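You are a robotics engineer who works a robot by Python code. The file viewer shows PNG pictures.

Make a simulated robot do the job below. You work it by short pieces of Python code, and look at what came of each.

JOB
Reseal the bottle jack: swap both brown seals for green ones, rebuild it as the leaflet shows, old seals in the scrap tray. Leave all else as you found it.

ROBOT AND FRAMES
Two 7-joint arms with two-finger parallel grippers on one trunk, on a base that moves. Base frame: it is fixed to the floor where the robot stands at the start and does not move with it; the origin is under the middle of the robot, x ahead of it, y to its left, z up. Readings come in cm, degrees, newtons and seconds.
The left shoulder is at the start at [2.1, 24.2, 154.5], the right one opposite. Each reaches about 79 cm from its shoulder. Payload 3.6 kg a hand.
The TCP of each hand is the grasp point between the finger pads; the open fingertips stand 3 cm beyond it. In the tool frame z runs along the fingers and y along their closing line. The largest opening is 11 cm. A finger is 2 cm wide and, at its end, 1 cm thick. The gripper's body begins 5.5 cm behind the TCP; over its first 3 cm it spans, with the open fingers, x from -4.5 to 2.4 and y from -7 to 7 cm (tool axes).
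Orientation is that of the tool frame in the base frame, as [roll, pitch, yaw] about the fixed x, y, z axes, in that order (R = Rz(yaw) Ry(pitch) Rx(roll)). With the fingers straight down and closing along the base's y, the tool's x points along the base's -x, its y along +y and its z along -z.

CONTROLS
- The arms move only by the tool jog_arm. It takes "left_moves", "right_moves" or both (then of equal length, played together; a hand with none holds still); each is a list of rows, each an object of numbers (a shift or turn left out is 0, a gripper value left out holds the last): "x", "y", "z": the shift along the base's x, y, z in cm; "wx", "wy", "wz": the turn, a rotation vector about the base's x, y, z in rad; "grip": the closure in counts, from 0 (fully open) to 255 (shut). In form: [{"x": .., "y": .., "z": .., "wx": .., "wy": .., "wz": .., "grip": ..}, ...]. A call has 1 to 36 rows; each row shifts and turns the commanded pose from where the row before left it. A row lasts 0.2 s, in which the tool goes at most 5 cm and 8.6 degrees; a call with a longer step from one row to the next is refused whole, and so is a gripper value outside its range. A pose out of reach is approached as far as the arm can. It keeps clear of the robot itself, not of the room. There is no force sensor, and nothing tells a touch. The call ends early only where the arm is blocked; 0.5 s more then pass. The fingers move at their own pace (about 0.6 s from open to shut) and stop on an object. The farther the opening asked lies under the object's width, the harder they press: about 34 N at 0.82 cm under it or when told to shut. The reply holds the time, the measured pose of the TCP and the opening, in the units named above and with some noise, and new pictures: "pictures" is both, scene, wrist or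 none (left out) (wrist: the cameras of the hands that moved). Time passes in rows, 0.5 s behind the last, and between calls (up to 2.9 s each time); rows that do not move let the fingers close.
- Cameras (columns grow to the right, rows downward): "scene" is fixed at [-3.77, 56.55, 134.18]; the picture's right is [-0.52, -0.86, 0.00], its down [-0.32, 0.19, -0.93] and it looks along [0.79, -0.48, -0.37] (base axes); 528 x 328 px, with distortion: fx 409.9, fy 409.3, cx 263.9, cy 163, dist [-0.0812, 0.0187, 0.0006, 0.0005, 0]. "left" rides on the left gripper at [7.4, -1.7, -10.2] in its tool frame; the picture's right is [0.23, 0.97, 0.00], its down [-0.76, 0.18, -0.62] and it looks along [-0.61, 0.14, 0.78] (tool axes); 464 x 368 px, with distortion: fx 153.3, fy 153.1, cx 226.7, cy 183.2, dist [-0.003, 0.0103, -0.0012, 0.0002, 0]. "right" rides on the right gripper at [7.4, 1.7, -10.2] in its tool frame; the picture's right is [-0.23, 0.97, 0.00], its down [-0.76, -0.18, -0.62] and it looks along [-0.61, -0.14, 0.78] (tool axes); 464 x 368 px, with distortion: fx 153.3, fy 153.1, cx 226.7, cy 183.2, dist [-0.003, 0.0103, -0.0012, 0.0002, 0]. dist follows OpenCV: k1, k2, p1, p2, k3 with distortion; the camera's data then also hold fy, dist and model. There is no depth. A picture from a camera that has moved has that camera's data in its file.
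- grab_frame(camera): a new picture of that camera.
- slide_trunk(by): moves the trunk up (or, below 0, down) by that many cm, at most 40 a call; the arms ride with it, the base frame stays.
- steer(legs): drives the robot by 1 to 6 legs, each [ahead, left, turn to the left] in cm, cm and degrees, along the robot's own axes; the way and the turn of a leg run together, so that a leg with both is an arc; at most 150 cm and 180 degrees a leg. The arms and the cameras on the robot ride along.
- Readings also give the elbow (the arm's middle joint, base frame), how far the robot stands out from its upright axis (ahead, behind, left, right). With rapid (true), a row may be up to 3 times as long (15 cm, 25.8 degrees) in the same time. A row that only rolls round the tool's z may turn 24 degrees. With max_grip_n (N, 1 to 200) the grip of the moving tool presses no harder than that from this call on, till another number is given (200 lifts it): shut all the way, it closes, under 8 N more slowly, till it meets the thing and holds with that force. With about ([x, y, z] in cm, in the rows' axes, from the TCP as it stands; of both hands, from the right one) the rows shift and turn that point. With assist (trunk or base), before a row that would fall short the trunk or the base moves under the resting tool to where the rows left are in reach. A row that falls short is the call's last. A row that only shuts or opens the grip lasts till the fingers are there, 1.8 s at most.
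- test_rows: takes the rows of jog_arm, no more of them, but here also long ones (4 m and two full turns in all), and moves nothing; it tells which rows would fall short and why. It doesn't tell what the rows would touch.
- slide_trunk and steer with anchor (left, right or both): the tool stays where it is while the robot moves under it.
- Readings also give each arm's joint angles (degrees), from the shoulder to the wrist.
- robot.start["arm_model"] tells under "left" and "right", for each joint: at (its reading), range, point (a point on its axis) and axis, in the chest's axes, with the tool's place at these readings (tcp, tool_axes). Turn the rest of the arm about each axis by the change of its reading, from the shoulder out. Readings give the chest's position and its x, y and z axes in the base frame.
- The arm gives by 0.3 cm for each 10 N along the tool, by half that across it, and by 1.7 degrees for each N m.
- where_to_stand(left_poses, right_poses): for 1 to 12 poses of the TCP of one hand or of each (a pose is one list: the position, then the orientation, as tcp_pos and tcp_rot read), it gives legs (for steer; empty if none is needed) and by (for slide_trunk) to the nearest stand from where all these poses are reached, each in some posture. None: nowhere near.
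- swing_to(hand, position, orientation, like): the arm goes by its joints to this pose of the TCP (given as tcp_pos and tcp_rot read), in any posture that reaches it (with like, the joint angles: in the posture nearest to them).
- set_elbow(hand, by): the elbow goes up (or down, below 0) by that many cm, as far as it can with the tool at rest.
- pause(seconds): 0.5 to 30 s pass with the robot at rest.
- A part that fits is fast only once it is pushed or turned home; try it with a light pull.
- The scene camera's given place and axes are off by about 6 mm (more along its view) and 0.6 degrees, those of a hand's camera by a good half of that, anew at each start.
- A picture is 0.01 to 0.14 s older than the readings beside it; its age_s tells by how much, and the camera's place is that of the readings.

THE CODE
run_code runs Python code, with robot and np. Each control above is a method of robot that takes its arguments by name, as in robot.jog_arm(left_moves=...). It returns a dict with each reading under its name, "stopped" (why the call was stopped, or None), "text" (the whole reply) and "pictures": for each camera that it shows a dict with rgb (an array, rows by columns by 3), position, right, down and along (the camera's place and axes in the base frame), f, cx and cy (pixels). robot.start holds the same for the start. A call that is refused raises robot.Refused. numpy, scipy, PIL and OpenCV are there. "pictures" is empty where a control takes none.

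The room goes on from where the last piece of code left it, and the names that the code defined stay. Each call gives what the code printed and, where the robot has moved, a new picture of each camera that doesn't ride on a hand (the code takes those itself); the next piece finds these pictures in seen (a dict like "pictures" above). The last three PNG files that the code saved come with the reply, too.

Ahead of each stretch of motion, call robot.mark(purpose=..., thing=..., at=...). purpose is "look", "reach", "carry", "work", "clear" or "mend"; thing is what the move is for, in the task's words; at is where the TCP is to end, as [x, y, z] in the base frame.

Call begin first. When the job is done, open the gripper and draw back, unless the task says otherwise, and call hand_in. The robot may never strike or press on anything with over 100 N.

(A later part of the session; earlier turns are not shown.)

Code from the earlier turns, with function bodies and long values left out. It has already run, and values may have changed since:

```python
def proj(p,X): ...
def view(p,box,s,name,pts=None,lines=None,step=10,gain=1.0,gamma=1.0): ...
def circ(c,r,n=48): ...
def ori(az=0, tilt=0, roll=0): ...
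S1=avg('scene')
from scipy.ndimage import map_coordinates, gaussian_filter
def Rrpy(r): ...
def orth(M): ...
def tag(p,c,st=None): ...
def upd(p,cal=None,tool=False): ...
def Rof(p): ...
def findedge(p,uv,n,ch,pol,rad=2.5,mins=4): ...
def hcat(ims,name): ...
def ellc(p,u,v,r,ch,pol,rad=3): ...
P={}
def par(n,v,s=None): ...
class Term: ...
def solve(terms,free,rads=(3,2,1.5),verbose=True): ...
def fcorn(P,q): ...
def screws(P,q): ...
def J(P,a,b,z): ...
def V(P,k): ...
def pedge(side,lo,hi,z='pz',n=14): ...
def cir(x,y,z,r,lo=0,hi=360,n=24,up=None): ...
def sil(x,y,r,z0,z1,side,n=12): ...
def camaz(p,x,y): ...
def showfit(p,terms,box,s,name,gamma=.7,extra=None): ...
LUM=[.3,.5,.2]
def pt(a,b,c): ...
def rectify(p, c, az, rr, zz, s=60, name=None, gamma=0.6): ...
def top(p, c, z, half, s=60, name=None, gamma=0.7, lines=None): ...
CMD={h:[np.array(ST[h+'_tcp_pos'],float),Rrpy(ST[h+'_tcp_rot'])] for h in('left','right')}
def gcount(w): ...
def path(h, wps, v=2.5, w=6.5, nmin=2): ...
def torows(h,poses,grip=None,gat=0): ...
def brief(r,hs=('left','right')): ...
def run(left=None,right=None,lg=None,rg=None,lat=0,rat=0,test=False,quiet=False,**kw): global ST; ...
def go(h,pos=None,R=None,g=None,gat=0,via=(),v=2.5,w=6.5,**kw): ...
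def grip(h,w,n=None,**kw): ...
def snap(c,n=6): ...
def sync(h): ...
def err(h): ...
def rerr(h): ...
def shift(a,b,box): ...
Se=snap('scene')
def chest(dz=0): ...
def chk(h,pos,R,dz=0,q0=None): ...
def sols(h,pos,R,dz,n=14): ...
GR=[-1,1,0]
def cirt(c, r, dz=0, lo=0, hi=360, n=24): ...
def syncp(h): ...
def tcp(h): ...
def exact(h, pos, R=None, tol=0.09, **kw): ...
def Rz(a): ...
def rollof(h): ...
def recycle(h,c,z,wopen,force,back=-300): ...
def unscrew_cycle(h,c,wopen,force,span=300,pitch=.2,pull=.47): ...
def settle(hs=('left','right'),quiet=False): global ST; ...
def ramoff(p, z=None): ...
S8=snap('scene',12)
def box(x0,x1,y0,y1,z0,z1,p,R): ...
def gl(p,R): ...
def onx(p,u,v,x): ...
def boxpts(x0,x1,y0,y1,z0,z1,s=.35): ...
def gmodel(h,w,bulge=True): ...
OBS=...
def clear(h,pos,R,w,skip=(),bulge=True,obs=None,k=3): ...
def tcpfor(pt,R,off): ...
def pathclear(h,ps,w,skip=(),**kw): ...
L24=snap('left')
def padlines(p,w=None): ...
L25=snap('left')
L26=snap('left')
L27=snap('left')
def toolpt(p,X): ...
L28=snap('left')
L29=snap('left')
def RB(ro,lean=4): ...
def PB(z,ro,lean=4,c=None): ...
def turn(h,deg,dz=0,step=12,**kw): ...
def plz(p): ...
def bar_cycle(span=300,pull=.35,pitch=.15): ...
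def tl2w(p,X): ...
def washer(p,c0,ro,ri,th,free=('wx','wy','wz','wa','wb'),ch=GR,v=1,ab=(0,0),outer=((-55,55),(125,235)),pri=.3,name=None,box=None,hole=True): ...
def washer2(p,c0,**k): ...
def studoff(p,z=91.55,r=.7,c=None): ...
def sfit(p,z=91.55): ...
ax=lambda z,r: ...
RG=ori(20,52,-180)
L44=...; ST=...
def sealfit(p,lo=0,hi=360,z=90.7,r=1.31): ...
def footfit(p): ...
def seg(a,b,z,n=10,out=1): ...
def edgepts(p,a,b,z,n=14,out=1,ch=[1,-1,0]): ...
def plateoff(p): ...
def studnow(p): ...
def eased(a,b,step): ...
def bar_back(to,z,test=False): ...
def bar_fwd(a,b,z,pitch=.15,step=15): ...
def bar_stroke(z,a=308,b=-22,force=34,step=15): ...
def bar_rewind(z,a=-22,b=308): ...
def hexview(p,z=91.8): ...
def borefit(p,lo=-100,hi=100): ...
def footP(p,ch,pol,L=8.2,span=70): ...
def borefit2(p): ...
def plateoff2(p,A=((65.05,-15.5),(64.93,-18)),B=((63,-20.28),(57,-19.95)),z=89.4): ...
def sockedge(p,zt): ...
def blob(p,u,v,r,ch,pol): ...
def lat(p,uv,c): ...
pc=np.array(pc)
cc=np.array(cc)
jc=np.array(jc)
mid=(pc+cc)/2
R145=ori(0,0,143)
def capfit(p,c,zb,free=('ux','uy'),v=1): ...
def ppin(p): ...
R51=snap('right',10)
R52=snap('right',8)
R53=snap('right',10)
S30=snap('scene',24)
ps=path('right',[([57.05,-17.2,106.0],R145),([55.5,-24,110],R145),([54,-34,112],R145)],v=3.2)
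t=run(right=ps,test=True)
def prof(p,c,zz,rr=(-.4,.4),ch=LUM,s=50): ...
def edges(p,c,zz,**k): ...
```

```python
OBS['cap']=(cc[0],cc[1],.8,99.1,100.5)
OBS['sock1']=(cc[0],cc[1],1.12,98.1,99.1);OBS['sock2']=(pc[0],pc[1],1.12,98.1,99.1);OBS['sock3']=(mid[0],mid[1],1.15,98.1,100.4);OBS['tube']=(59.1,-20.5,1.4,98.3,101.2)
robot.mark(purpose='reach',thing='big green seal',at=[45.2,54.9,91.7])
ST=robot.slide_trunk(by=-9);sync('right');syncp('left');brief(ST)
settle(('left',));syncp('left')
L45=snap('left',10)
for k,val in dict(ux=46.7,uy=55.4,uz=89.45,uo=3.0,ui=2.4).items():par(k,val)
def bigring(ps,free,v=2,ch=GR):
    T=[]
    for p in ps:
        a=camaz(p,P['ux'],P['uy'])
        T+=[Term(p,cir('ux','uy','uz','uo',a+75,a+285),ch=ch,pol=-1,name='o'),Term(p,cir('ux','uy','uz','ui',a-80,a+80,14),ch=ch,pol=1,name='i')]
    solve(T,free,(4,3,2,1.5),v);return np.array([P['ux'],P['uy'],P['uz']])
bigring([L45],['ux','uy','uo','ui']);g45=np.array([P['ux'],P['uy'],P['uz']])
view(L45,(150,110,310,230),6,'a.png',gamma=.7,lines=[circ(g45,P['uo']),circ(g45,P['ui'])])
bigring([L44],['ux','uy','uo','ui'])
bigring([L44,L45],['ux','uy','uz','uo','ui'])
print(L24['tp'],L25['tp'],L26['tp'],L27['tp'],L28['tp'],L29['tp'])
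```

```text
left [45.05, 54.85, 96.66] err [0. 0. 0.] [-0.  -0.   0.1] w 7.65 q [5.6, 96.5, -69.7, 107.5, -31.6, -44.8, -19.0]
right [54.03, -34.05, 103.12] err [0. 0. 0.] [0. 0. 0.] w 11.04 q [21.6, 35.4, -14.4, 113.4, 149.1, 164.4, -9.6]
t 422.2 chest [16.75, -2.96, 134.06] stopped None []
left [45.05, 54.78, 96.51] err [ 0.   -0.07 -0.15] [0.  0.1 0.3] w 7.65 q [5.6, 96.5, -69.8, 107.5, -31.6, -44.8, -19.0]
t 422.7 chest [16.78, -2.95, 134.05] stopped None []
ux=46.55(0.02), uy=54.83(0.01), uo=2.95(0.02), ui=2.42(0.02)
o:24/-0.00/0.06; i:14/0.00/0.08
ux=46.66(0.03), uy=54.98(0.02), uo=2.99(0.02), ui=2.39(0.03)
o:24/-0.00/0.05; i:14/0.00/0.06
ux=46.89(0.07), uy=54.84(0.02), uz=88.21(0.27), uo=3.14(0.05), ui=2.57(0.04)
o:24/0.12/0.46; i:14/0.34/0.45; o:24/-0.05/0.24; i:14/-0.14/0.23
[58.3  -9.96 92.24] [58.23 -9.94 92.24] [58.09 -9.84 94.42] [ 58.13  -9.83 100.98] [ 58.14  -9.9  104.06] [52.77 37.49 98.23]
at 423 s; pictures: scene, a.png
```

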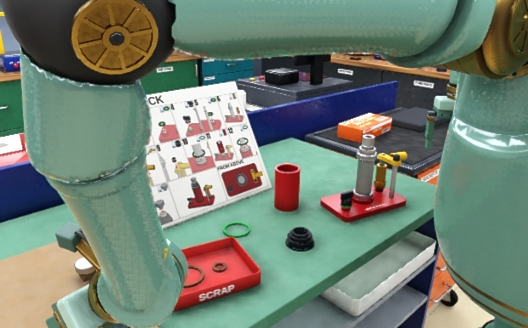

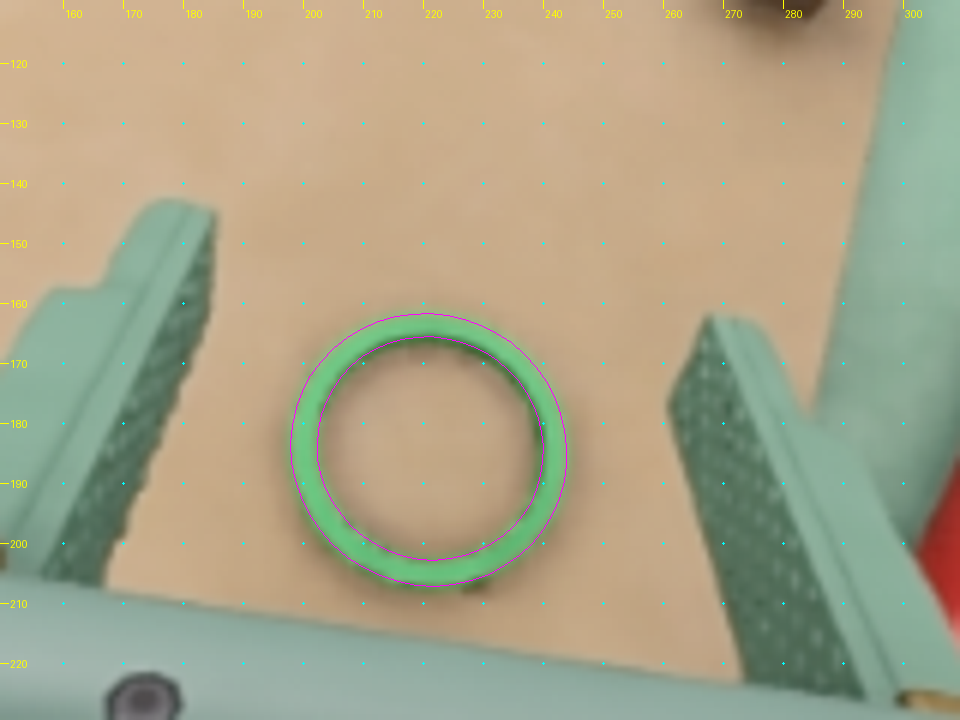

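```python
fw=np.array([np.cos(np.radians(20)),np.sin(np.radians(20))])
tg=np.r_[g45[:2]-1.63*fw,91.55];print(tg)
go('left',tg,RG,v=1.3,g=7.2)
L46=snap('left',10)
for k,val in dict(ux=g45[0],uy=g45[1],uz=89.35,uo=2.97,ui=2.42).items():par(k,val)
g46=bigring([L46],['ux','uy','uo','ui']);print(toolpt(L46,g46-[0,0,.23]),(g46[:2]-L46['tp'][:2])@fw)
w=ST['left_grip_width']/2
view(L46,(165,115,285,215),8,'a.png',gamma=.7,lines=[circ(g46,P['uo']),tl2w(L46,[[-1,w,3],[-1,-w,3]])])
```

```text
[45.0153517  54.26998969 91.55      ]
left [45.02, 54.15, 91.6] err [ 0.   -0.12  0.05] [ 0.  -0.1  0.1] w 7.23 q [4.8, 87.6, -70.0, 99.9, -34.4, -45.7, -19.0]
t 424.2 chest [16.78, -2.98, 134.06] stopped None []
ux=46.65(0.02), uy=54.81(0.01), uo=2.97(0.01), ui=2.43(0.02)
o:24/-0.00/0.08; i:14/0.00/0.12
[-0.87571433 -0.06095264  2.91230809] 1.7600085469533104
at 424 s; pictures: scene, a.png
```

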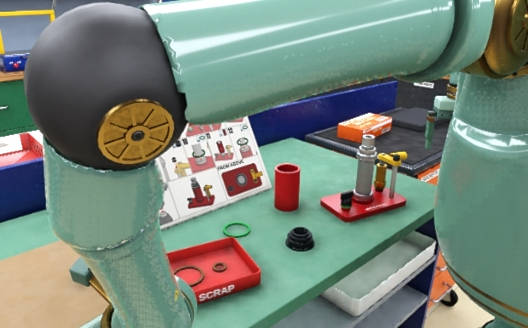

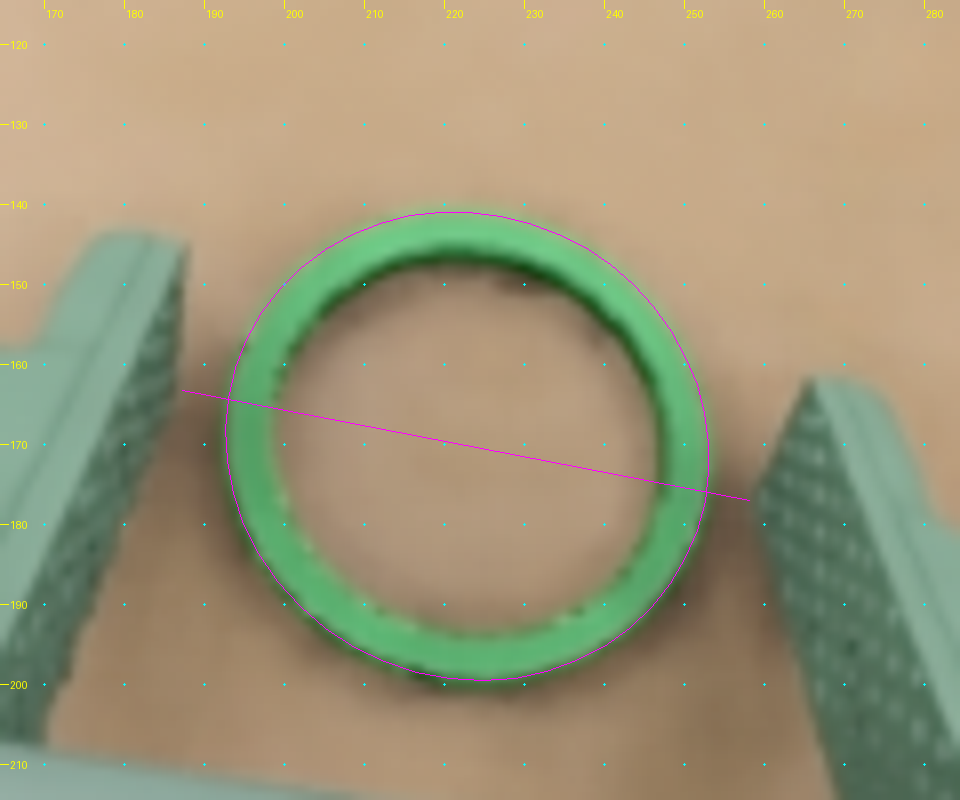

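```python
go('left',tg+np.r_[.17*fw,-.22],RG,v=.4)
z=tcp('left')[2]
grip('left',0,25)
L47=snap('left',10)
robot.mark(purpose='carry',thing='big green seal',at=[58.2,-9.9,92.7])
go('left',[45.6,54.0,95.5],RG,v=1.5)
L48=snap('left',12)
hcat([view(p,(175,125,275,215),8,None,gamma=.7) for p in (L47,L48)],'a.png')
for p in (L46,L47,L48):
    c0=tl2w(p,[-.9,0,2.8]) if p is not L46 else g46-[0,0,.23]
    c=washer(p,c0,2.98,2.42,.47,ch=[-1,1,0],free=('wx','wy','wz','wa','wb'),v=2,outer=((-60,60),(120,240)));print(toolpt(p,c))
```

```text
left [45.28, 54.25, 91.66] err [ 0.1  -0.08  0.33] [ 0.1 -0.4 -0.1] w 7.23 q [4.9, 87.3, -69.8, 99.3, -34.7, -45.6, -18.8]
t 425.1 chest [16.77, -3.07, 134.0] stopped None []
left [45.24, 54.29, 91.65] err [ 0.06 -0.04  0.32] [ 0.2 -0.6  0.1] w 5.87 q [4.8, 87.2, -69.8, 99.2, -34.9, -45.8, -18.5]
t 426.5 chest [16.76, -3.08, 133.99] stopped None []
left [45.66, 53.99, 95.46] err [ 0.06 -0.01 -0.04] [ 0.2 -0.3  0.2] w 5.87 q [5.5, 94.0, -68.9, 106.5, -30.2, -45.4, -21.2]
t 427.8 chest [16.86, -2.89, 134.0] stopped None []
wx=46.71(0.02), wy=54.81(0.01), wz=88.99(0.07), wa=-5.16(1.48), wb=-0.45(1.78)
on:14/0.04/0.28; of:14/0.71/0.25; in:14/-0.11/0.15; if:14/-0.84/0.12
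[-0.94281669 -0.04489865  3.03047904]
wx=46.67(0.02), wy=54.83(0.01), wz=89.03(0.07), wa=-6.69(1.65), wb=-0.40(1.83)
on:14/-0.03/0.26; of:14/0.65/0.23; in:14/-0.05/0.19; if:14/-0.87/0.26
[-1.14968834 -0.01905114  2.8074467 ]
wx=47.09(0.01), wy=54.53(0.02), wz=92.76(0.07), wa=-8.02(1.68), wb=-0.25(2.16)
on:14/0.00/0.18; of:14/0.67/0.26; in:14/-0.12/0.30; if:14/-0.75/0.25
[-1.20188748 -0.01275783  2.86534258]
at 428 s; pictures: scene, a.png
```

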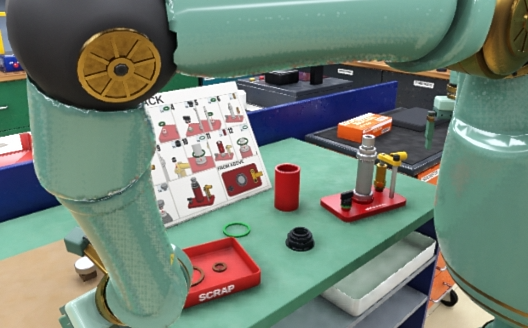

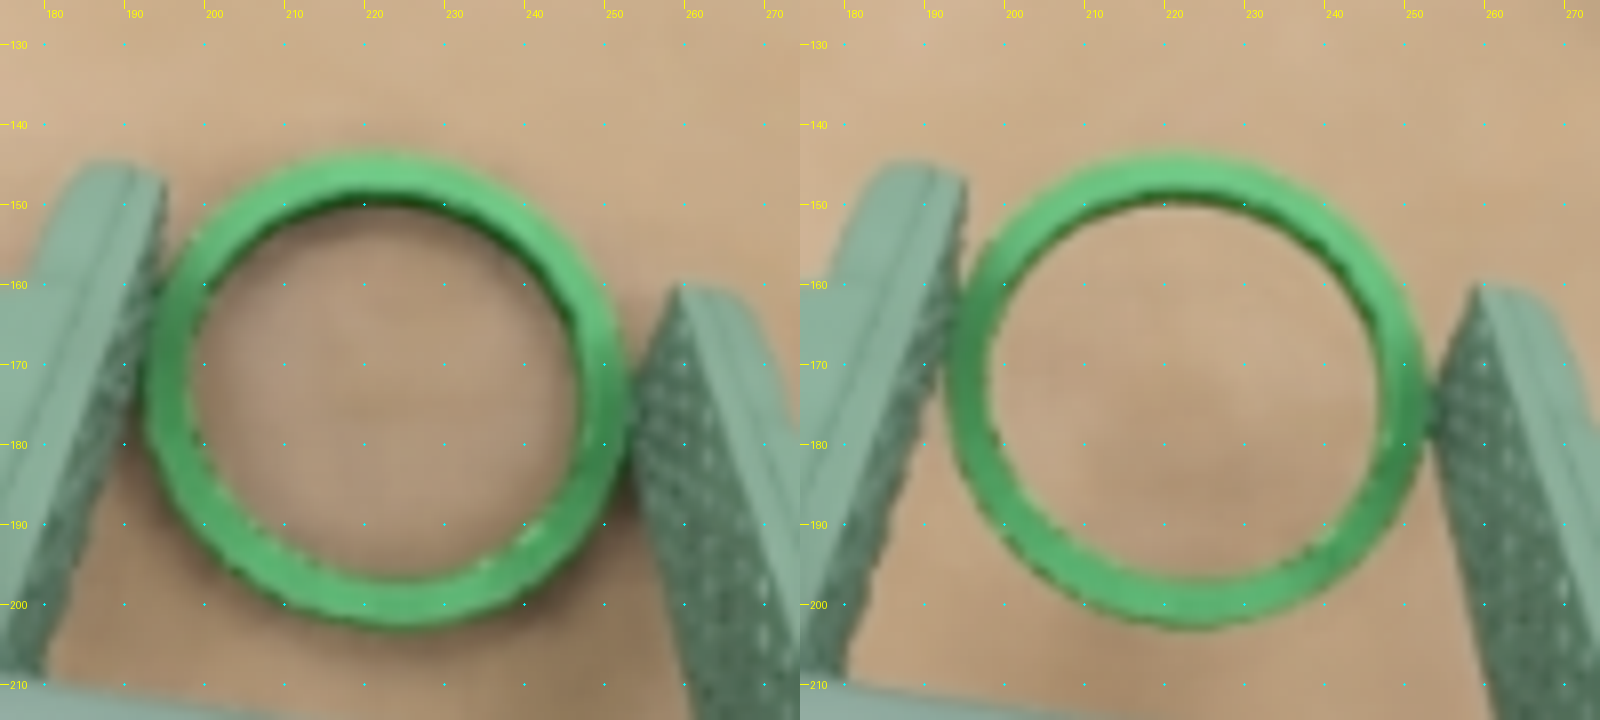

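```python
for k,val in dict(ux=46.6,uy=54.8,uz=89.47,uo=2.97,ui=2.42).items():par(k,val)
g47=bigring([L47],['ux','uy','uo','ui']);OB=toolpt(L47,g47-[0,0,.235]);print(OB,P['uo'],P['ui']);RO,RI=P['uo'],P['ui']
g=tl2w(L48,OB)+[0,0,.235]
for k,val in zip(('ux','uy','uz'),g):par(k,val)
g48=bigring([L48],['ux','uy']);OB=toolpt(L48,g48-[0,0,.235]);print(OB)
RR=ori(2,52,-180)
tg=tcpfor([*jc,106.9],RR,OB);print(tg)
ps=path('left',[([51,42,102],ori(14,52,-180)),([56,12,109.3],ori(4,52,-180)),(tg,RR)],v=4,w=6.5)
low=[(tg-[0,0,d],RR) for d in (4,8,12,16.5)]
print(pathclear('left',ps,5.9),pathclear('left',low,5.9),pathclear('left',low[-1:],6.8))
t=run(left=ps+low,test=True)
if 'every row' in t:
    run(left=ps);settle(('left',))
    L49=snap('left',12);S32=snap('scene',12)
    view(L49,(165,115,285,225),8,'a.png',gamma=.7,lines=[circ(tl2w(L49,OB)+[0,0,.235],RO),circ([*jc,105.62],1.39),circ([*jc,101.5],2.35)])
    print(ramoff(L49),tl2w(L49,OB))
```

```text
ux=46.62(0.02), uy=54.83(0.01), uo=2.95(0.01), ui=2.44(0.02)
o:24/0.01/0.18; i:14/0.03/0.25
[-1.01748175 -0.03181711  2.64531039] 2.9463754121355112 2.4388843138160436
ux=47.02(0.01), uy=54.54(0.01)
o:24/0.09/0.22; i:14/0.04/0.22
[-1.0214324  -0.04014895  2.64021338]
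[ 58.4177907   -9.92357124 109.33037738]
[((1.07, 'fing', 'ram'), 17), ((1.07, 'fing', 'ram'), 18), ((1.87, 'fing', 'ram'), 19)] [((0.54, 'fing', 'foot'), 3), ((0.54, 'fing', 'head'), 1), ((0.99, 'fing', 'thr'), 0)] [((0.44, 'fing', 'wing1'), 0)]
24 rows: every row is in reach
left [58.28, -10.16, 109.27] err [-0.14 -0.24 -0.06] [-0.  -0.   0.1] w 5.88 q [39.1, -5.6, -67.5, 102.3, 28.4, -128.4, -69.4]
t 432.3 chest [16.7, -3.08, 134.01] stopped None []
left [58.31, -10.14, 109.27] err [-0.11 -0.22 -0.06] [0.1 0.  0.3] w 5.88 q [39.1, -5.5, -67.5, 102.3, 28.4, -128.4, -69.4]
t 432.8 chest [16.71, -3.1, 134.01] stopped None []
[59.83867675 -9.85277167] [ 59.75881349 -10.03955226 106.83966823]
at 433 s; pictures: scene, a.png
```

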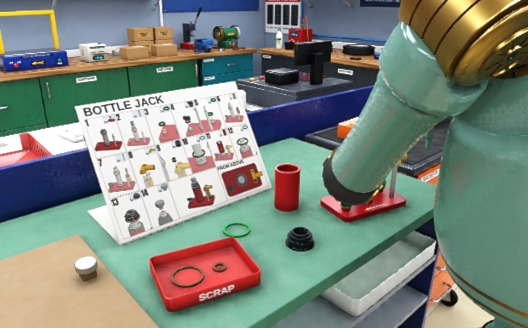

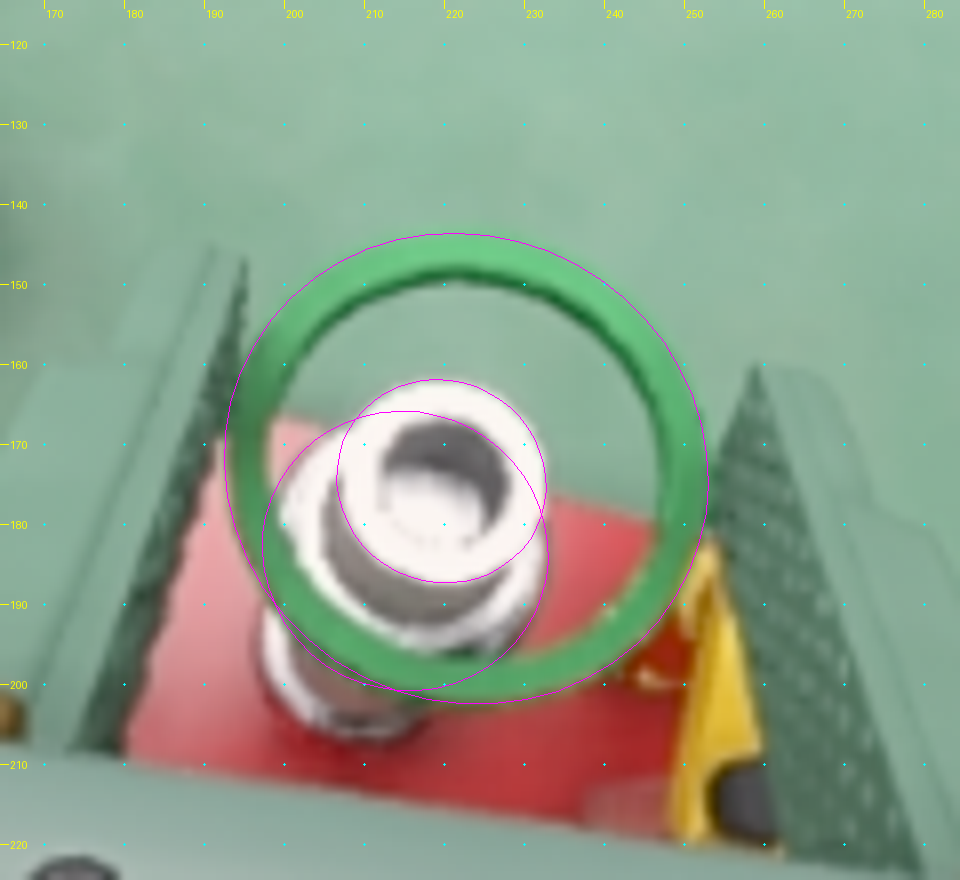

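```python
c=CMD['left'][0]+[.06,.17,0]
go('left',[c[0],c[1],tcpfor([*jc,102.25],RR,OB)[2]],RR,v=1.2);settle(('left',))
L50=snap('left',12)
def headfit(p,z=101.5,r=2.35,arcs=((-100,-35),(35,100)),v=1):
    par('ux',jc[0]);par('uy',jc[1]);par('uz',z);a=camaz(p,*jc)
    solve([Term(p,cir('ux','uy','uz',r,a+lo,a+hi,10),ch=[1,0,0],pol=-1) for lo,hi in arcs],['ux','uy'],(2,1.5),v);return np.array([P['ux'],P['uy']])
print('ram',ramoff(L50),'ring',tl2w(L50,OB))
view(L50,(175,120,275,215),9,'a.png',gamma=.9,lines=[circ(tl2w(L50,OB)+[0,0,.235],RO),circ([*ramoff(L50),105.62],1.39),circ([*ramoff(L50),101.5],2.35)])
view(L27,(175,120,275,215),9,'b.png',gamma=.9);print(ramoff(L27),L27['tp'],ramoff(L28),L28['tp'])
```

```text
left [58.42, -9.85, 104.64] err [-0.06 -0.1  -0.04] [-0.1 -0.1  0.1] w 5.88 q [39.7, -1.9, -73.4, 98.3, 25.5, -120.3, -66.3]
t 434.1 chest [16.7, -3.1, 134.03] stopped None []
left [58.42, -9.87, 104.67] err [-0.06 -0.12 -0.01] [0.1 0.  0.4] w 5.88 q [39.7, -2.0, -73.3, 98.3, 25.5, -120.3, -66.3]
t 434.6 chest [16.71, -3.1, 134.03] stopped None []
ram [59.86843945 -9.87251035] ring [ 59.86863597  -9.76702376 102.23966823]
[59.8141191  -9.76815613] [ 58.13  -9.83 100.98] [59.8642917  -9.77915469] [ 58.14  -9.9  104.06]
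at 435 s; pictures: scene, a.png, b.png
```

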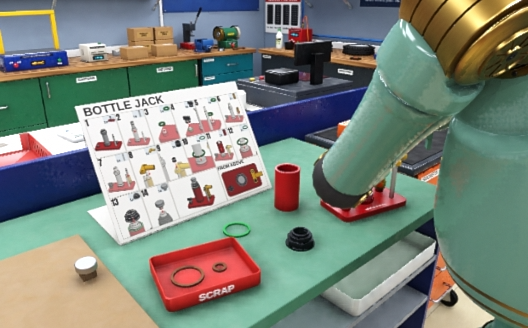

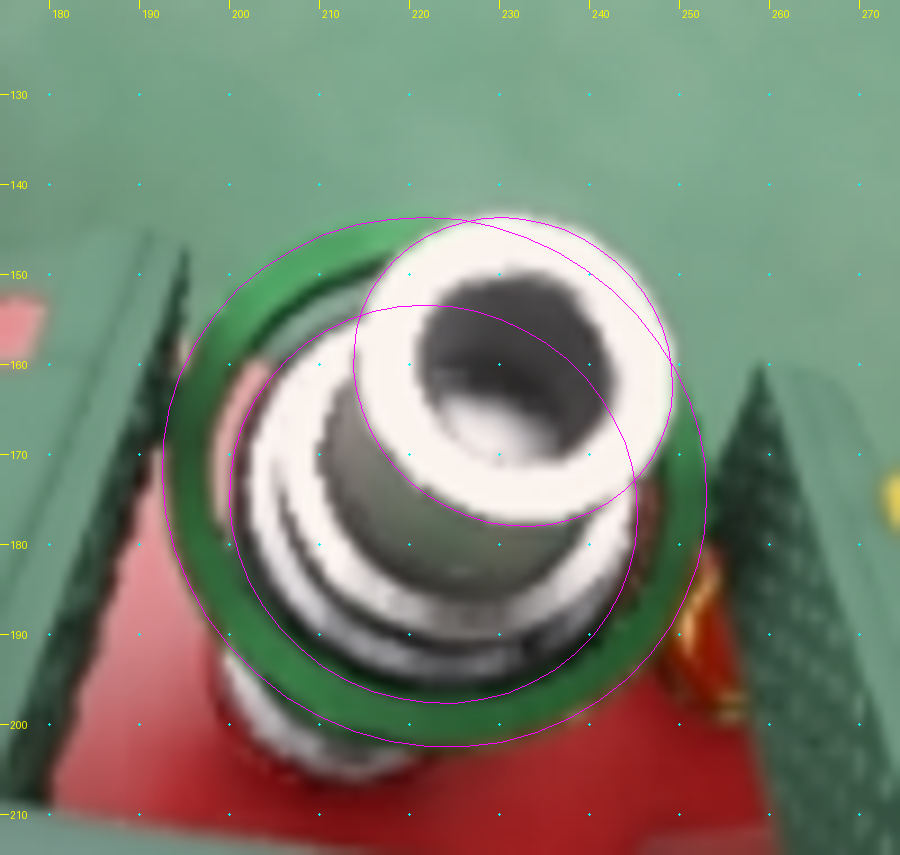

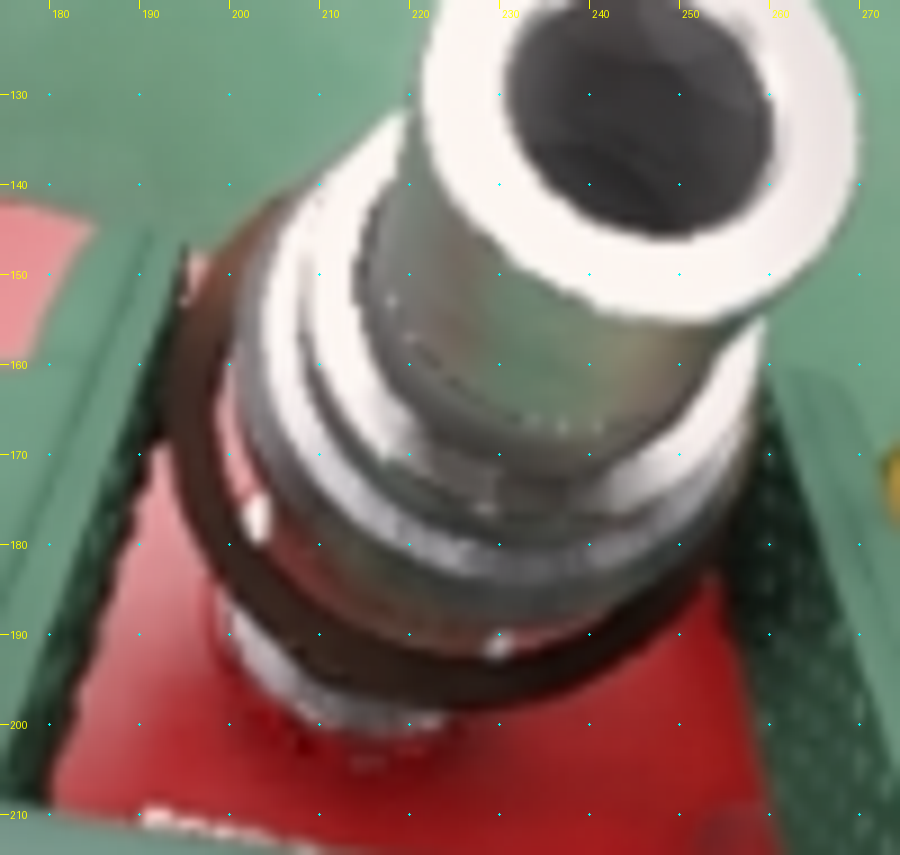

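```python
robot.mark(purpose='work',thing='big green seal',at=[58.4,-9.95,92.8])
c=CMD['left'][0]+[.02,-.12,0]
go('left',c-[0,0,1.25],RR,via=[(c-[0,0,.3],RR)],v=.35)
L51=snap('left',12)
print('ram',ramoff(L51),'ring',tl2w(L51,OB))
view(L51,(175,120,275,215),9,'a.png',gamma=.8,lines=[circ(tl2w(L51,OB)+[0,0,.235],RO)])
```

```text
left [58.47, -9.88, 103.33] err [-0.03 -0.01 -0.1 ] [0.1 0.  0.3] w 5.88 q [39.7, -1.5, -74.8, 96.6, 24.3, -117.8, -65.7]
t 436.2 chest [16.7, -3.11, 134.03] stopped None []
ram [59.89198159 -9.83531594] ring [ 59.91881349  -9.77955226 100.89966823]
at 436 s; pictures: scene, a.png
```

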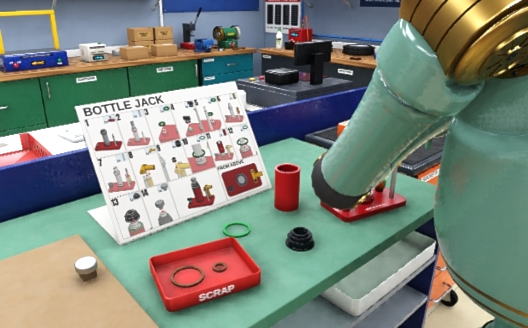

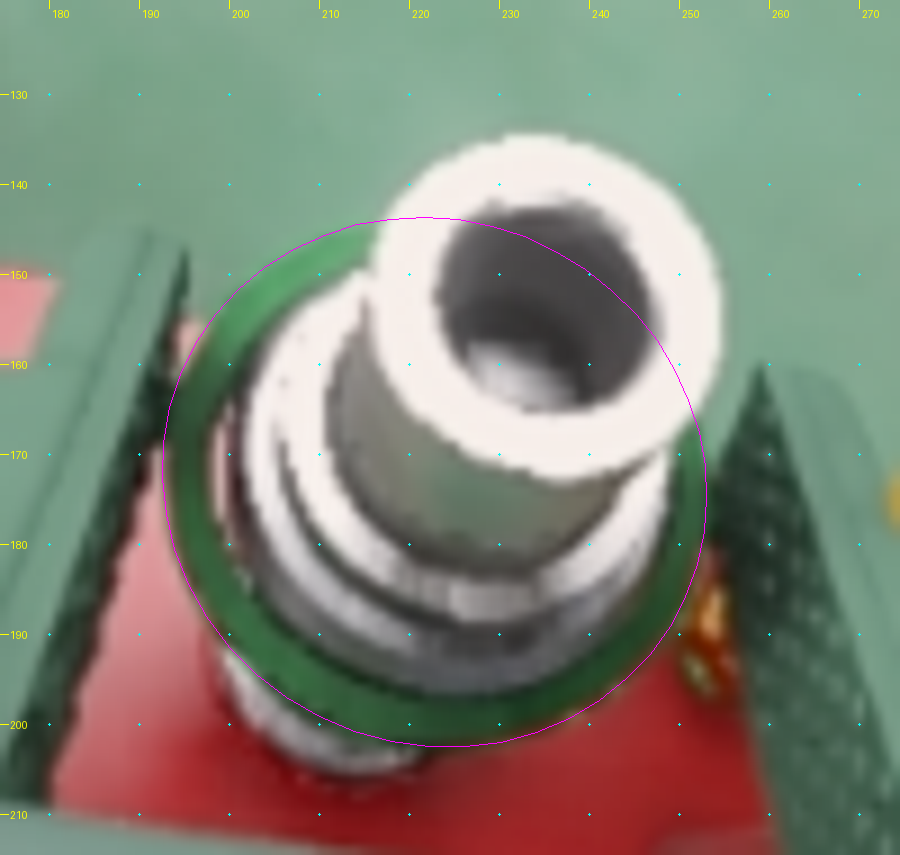

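```python
c=CMD['left'][0]+[0,-.05,0]
go('left',[c[0],c[1],tcpfor([*jc,92.3],RR,OB)[2]],RR,via=[(c-[0,0,1.3],RR)],v=1.2);settle(('left',))
L52=snap('left',12)
def footfit2(p,z=91.5,r=2.2):
    par('ux',jc[0]);par('uy',jc[1]);par('uz',z);a=camaz(p,*jc)
print('ring',tl2w(L52,OB))
view(L52,(175,120,275,215),9,'a.png',gamma=.8,lines=[circ(tl2w(L52,OB)+[0,0,.235],RO),circ([*jc,91.5],2.35)])
view(L26,(175,120,275,215),9,'b.png',gamma=.8,lines=[circ([*jc,91.5],2.35)])
```

```text
left [58.58, -9.74, 94.7] err [ 0.08  0.18 -0.03] [0.1 0.  0.3] w 5.88 q [39.2, -0.8, -83.5, 83.6, 16.1, -102.1, -61.6]
t 438.5 chest [16.71, -3.1, 134.03] stopped None []
left [58.58, -9.73, 94.71] err [ 0.08  0.19 -0.02] [0.1 0.  0.4] w 5.88 q [39.2, -0.8, -83.5, 83.6, 16.1, -102.1, -61.6]
t 439.0 chest [16.71, -3.1, 134.03] stopped None []
ring [60.02863597 -9.62702376 92.27966823]
at 439 s; pictures: scene, a.png, b.png
```

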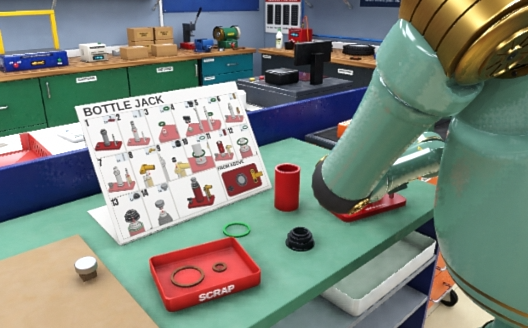

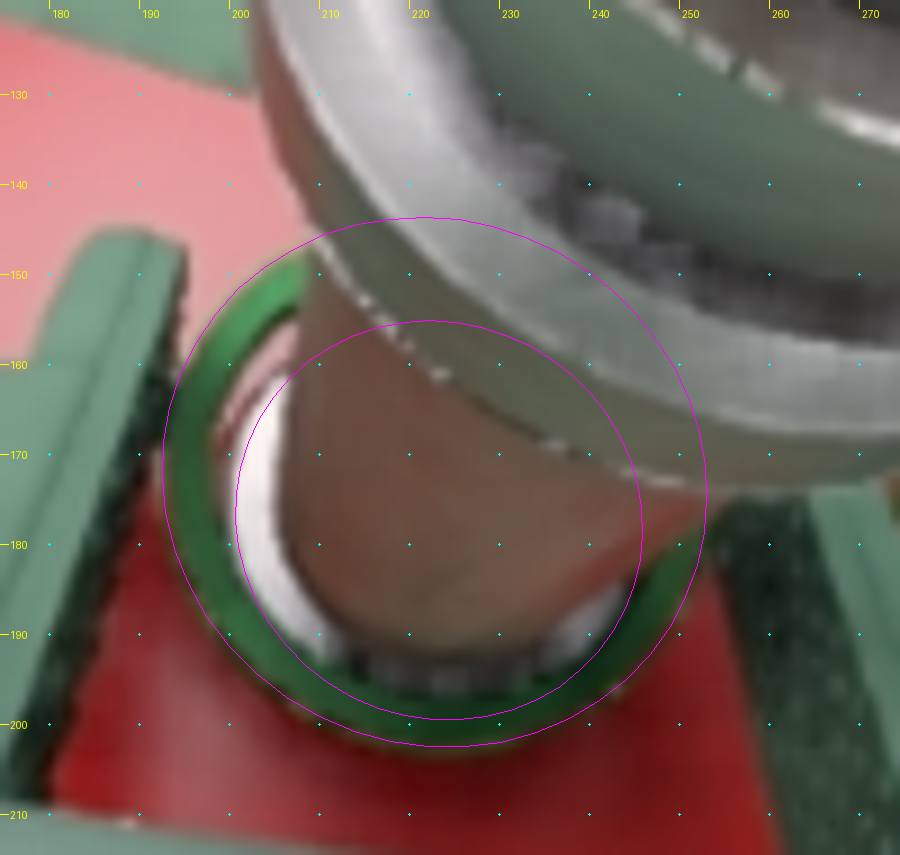

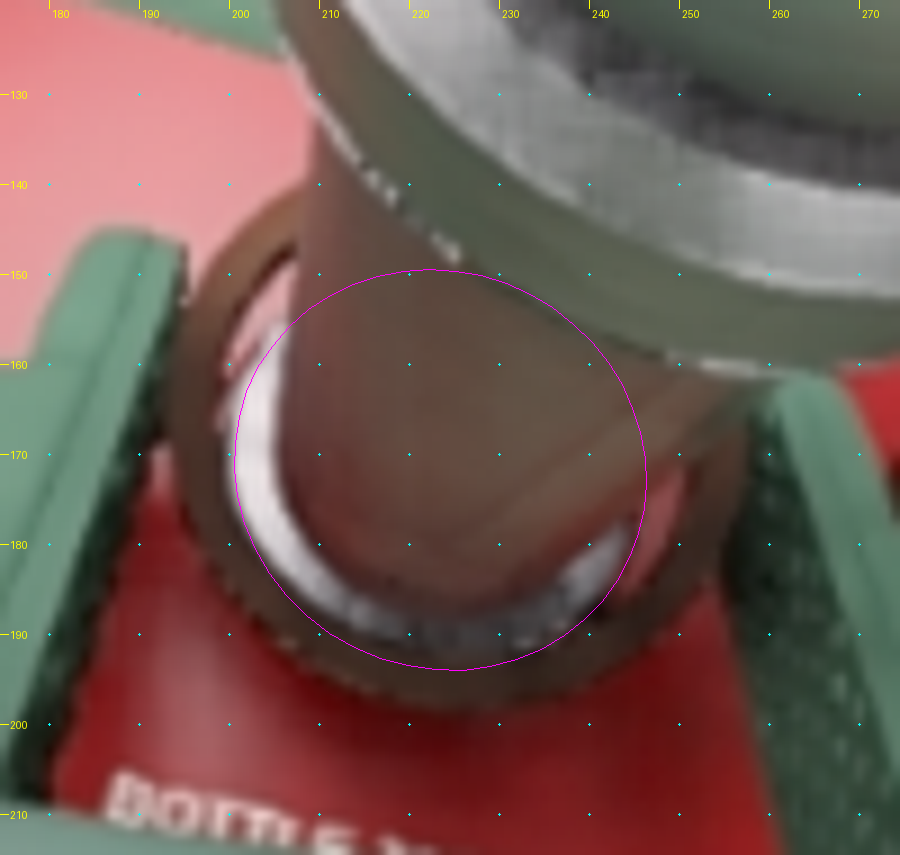

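```python
c=CMD['left'][0]+[-.08,-.18,0]
go('left',c-[0,0,1.25],RR,via=[(c-[0,0,.3],RR)],v=.35)
L53=snap('left',12);print('ring',tl2w(L53,OB))
e=tcp('left')[2]-CMD['left'][0][2]
if e<.12:
    go('left',c-[0,0,2.1],RR,v=.35)
L54=snap('left',12);print('ring',tl2w(L54,OB))
hcat([view(p,(175,120,275,215),8,None,gamma=.7,lines=[circ(tl2w(p,OB)+[0,0,.235],RO)]) for p in (L53,L54)],'a.png')
view(L25,(175,120,275,215),8,'b.png',gamma=.7)
```

```text
left [58.47, -10.03, 93.97] err [0.05 0.07 0.49] [ 0.7 -0.9  0.4] w 5.88 q [39.0, -1.6, -84.5, 81.5, 14.5, -101.4, -61.0]
t 440.6 chest [16.65, -2.94, 134.0] stopped None []
ring [59.95576506 -9.90023584 91.56348255]
ring [59.95576506 -9.90023584 91.56348255]
at 441 s; pictures: scene, a.png, b.png
```

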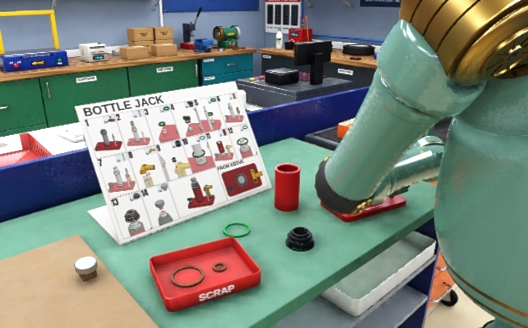

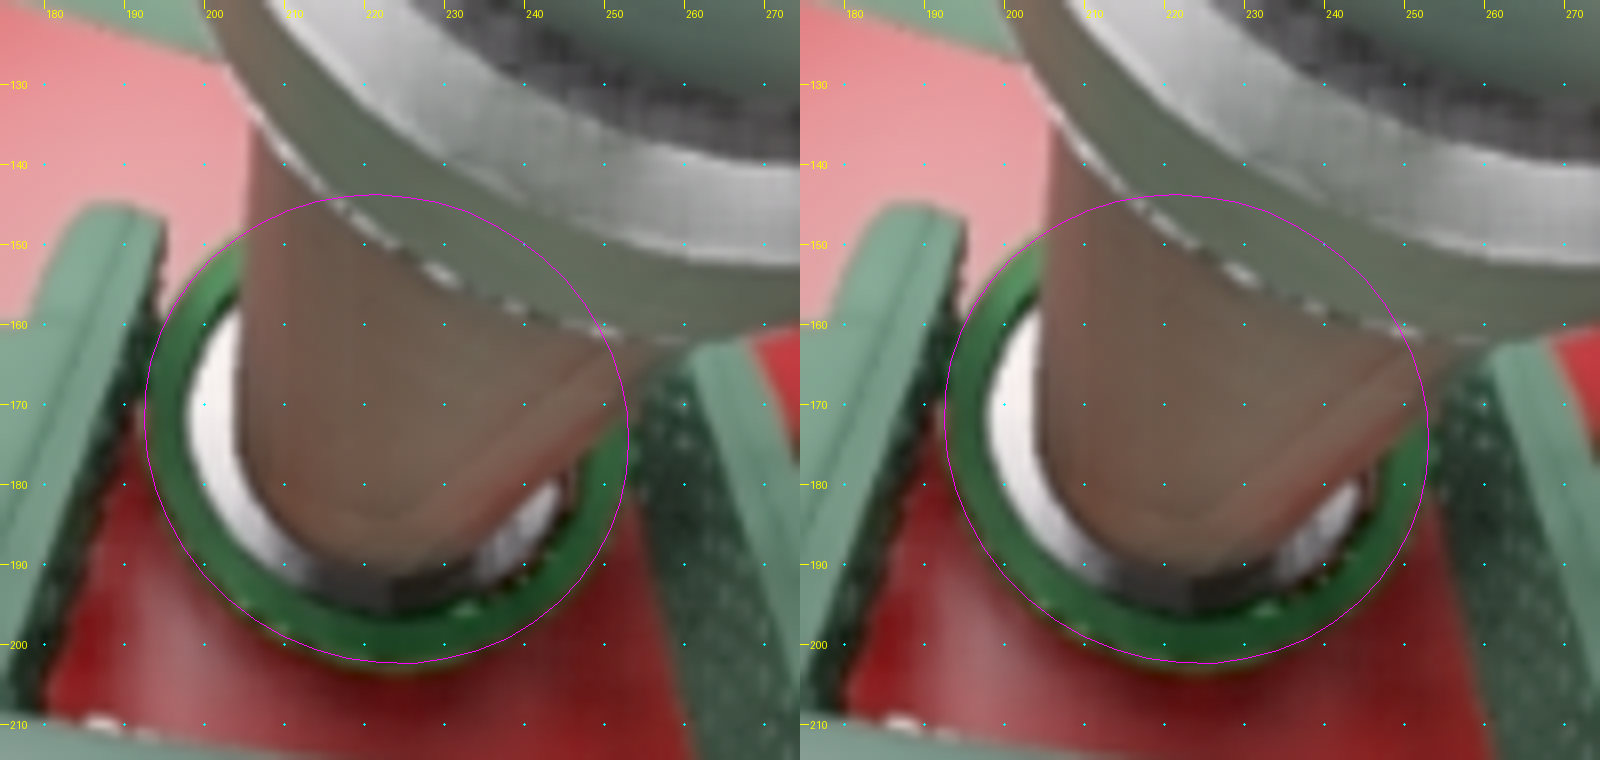

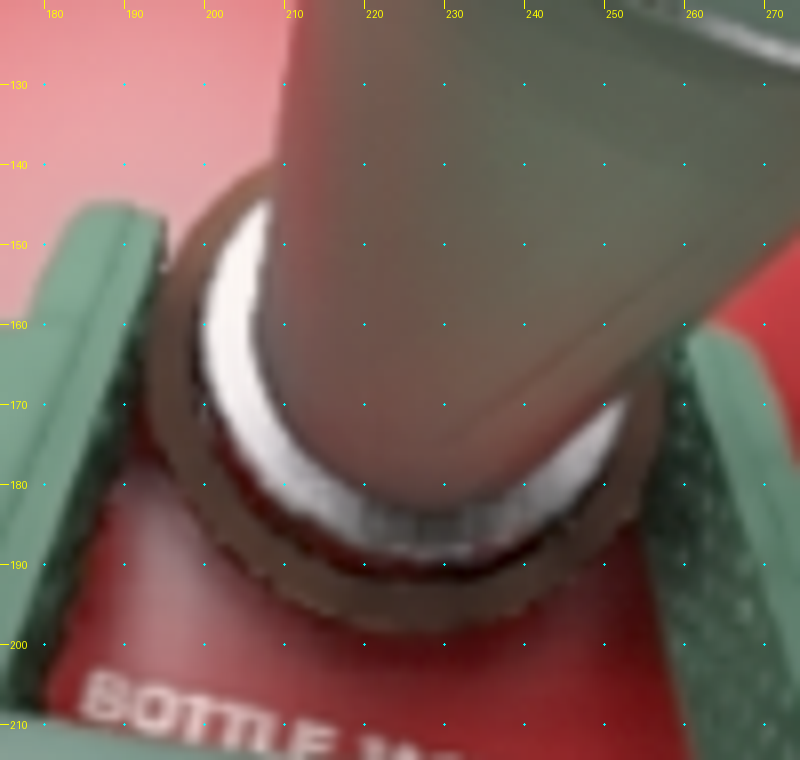

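```python
c=CMD['left'][0].copy()
go('left',c+[0,.15,-.05],RR,via=[(c+[0,.15,.42],RR)],v=.25)
L55=snap('left',12);print('ring',tl2w(L55,OB))
e=tcp('left')[2]-CMD['left'][0][2]
if e<.15:
    go('left',[c[0],c[1]+.15,92.65],RR,v=.35)
L56=snap('left',12);print('ring',tl2w(L56,OB))
hcat([view(p,(175,120,275,215),8,None,gamma=.7,lines=[circ(tl2w(p,OB)+[0,0,.235],RO)]) for p in (L55,L56)],'a.png')
```

```text
left [58.58, -10.07, 93.49] err [ 0.16 -0.12  0.06] [ 0.1 -0.1  0.2] w 5.88 q [38.9, -1.4, -84.6, 81.1, 14.7, -100.2, -60.9]
t 442.0 chest [16.91, -2.95, 134.02] stopped None []
ring [60.03316664 -9.96985944 91.06225591]
left [58.42, -9.95, 93.05] err [0.  0.  0.4] [-0.5 -0.8  0.2] w 5.89 q [38.8, -1.2, -85.4, 80.5, 13.4, -98.8, -60.0]
t 443.3 chest [16.67, -2.93, 133.98] stopped None []
ring [59.9037593  -9.87414624 90.63994454]
at 443 s; pictures: scene, a.png
```

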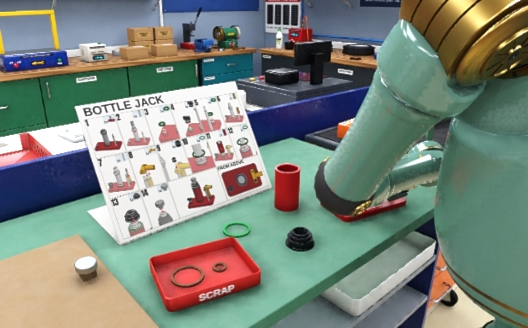

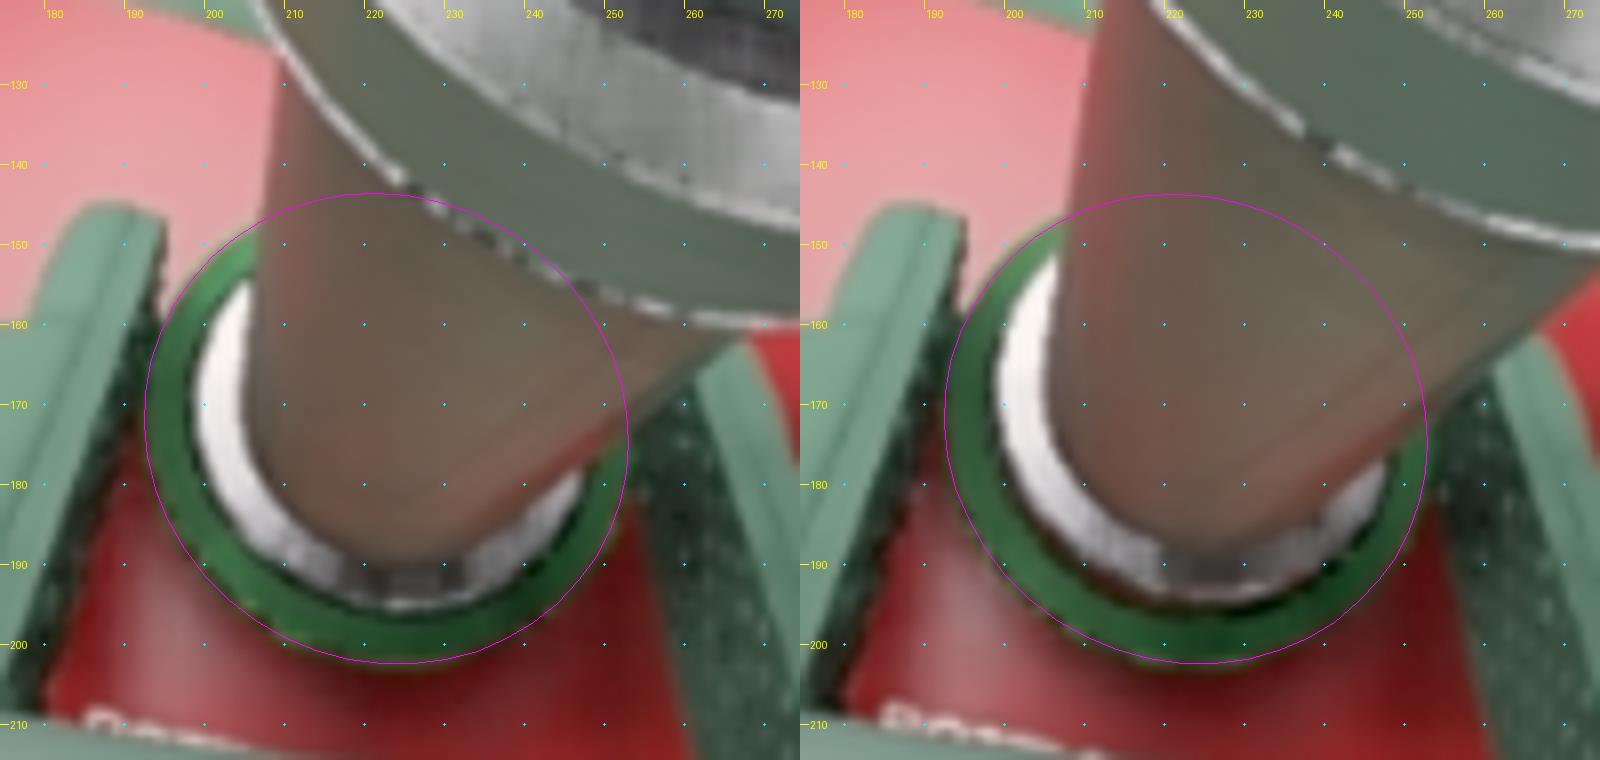

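```python
robot.mark(purpose='clear',thing='big green seal',at=[53.5,-9.9,104])
run(left=[(np.array([58.42,-9.95,92.9]),RR)]*2,lg=6.7)
L57=snap('left',14)
def seatfit(p,ch,pol,lo=-75,hi=40):
    a=camaz(p,*jc);par('ux',jc[0]);par('uy',jc[1]);par('uz',91.5)
    solve([Term(p,cir('ux','uy','uz',2.38,a-100,a-20,12),ch=[1,0,1],pol=-1),Term(p,cir('ux','uy','uz',2.38,a+45,a+75,5),ch=[1,0,1],pol=-1)],['ux','uy'],(3,2,1.5),0);f=np.array([P['ux'],P['uy']])
    return f
f57,f24=seatfit(L57,0,0),seatfit(L24,0,0);print(f57,f24)
hcat([top(p,f,90.65,4,100,gamma=.6,lines=[circ([*f,90.65],2.97),circ([*f,90.65],2.43)]) for p,f in ((L57,f57),(L24,f24))],'a.png')
```

```text
left [58.48, -10.03, 92.82] err [ 0.06 -0.08 -0.08] [0.1 0.1 0.2] w 6.69 q [38.8, -1.5, -85.1, 80.1, 14.2, -99.0, -60.6]
t 443.9 chest [16.8, -3.12, 133.95] stopped None []
[60.02889011 -9.92874613] [60.16172729 -9.87443742]
at 444 s; pictures: scene, a.png
```

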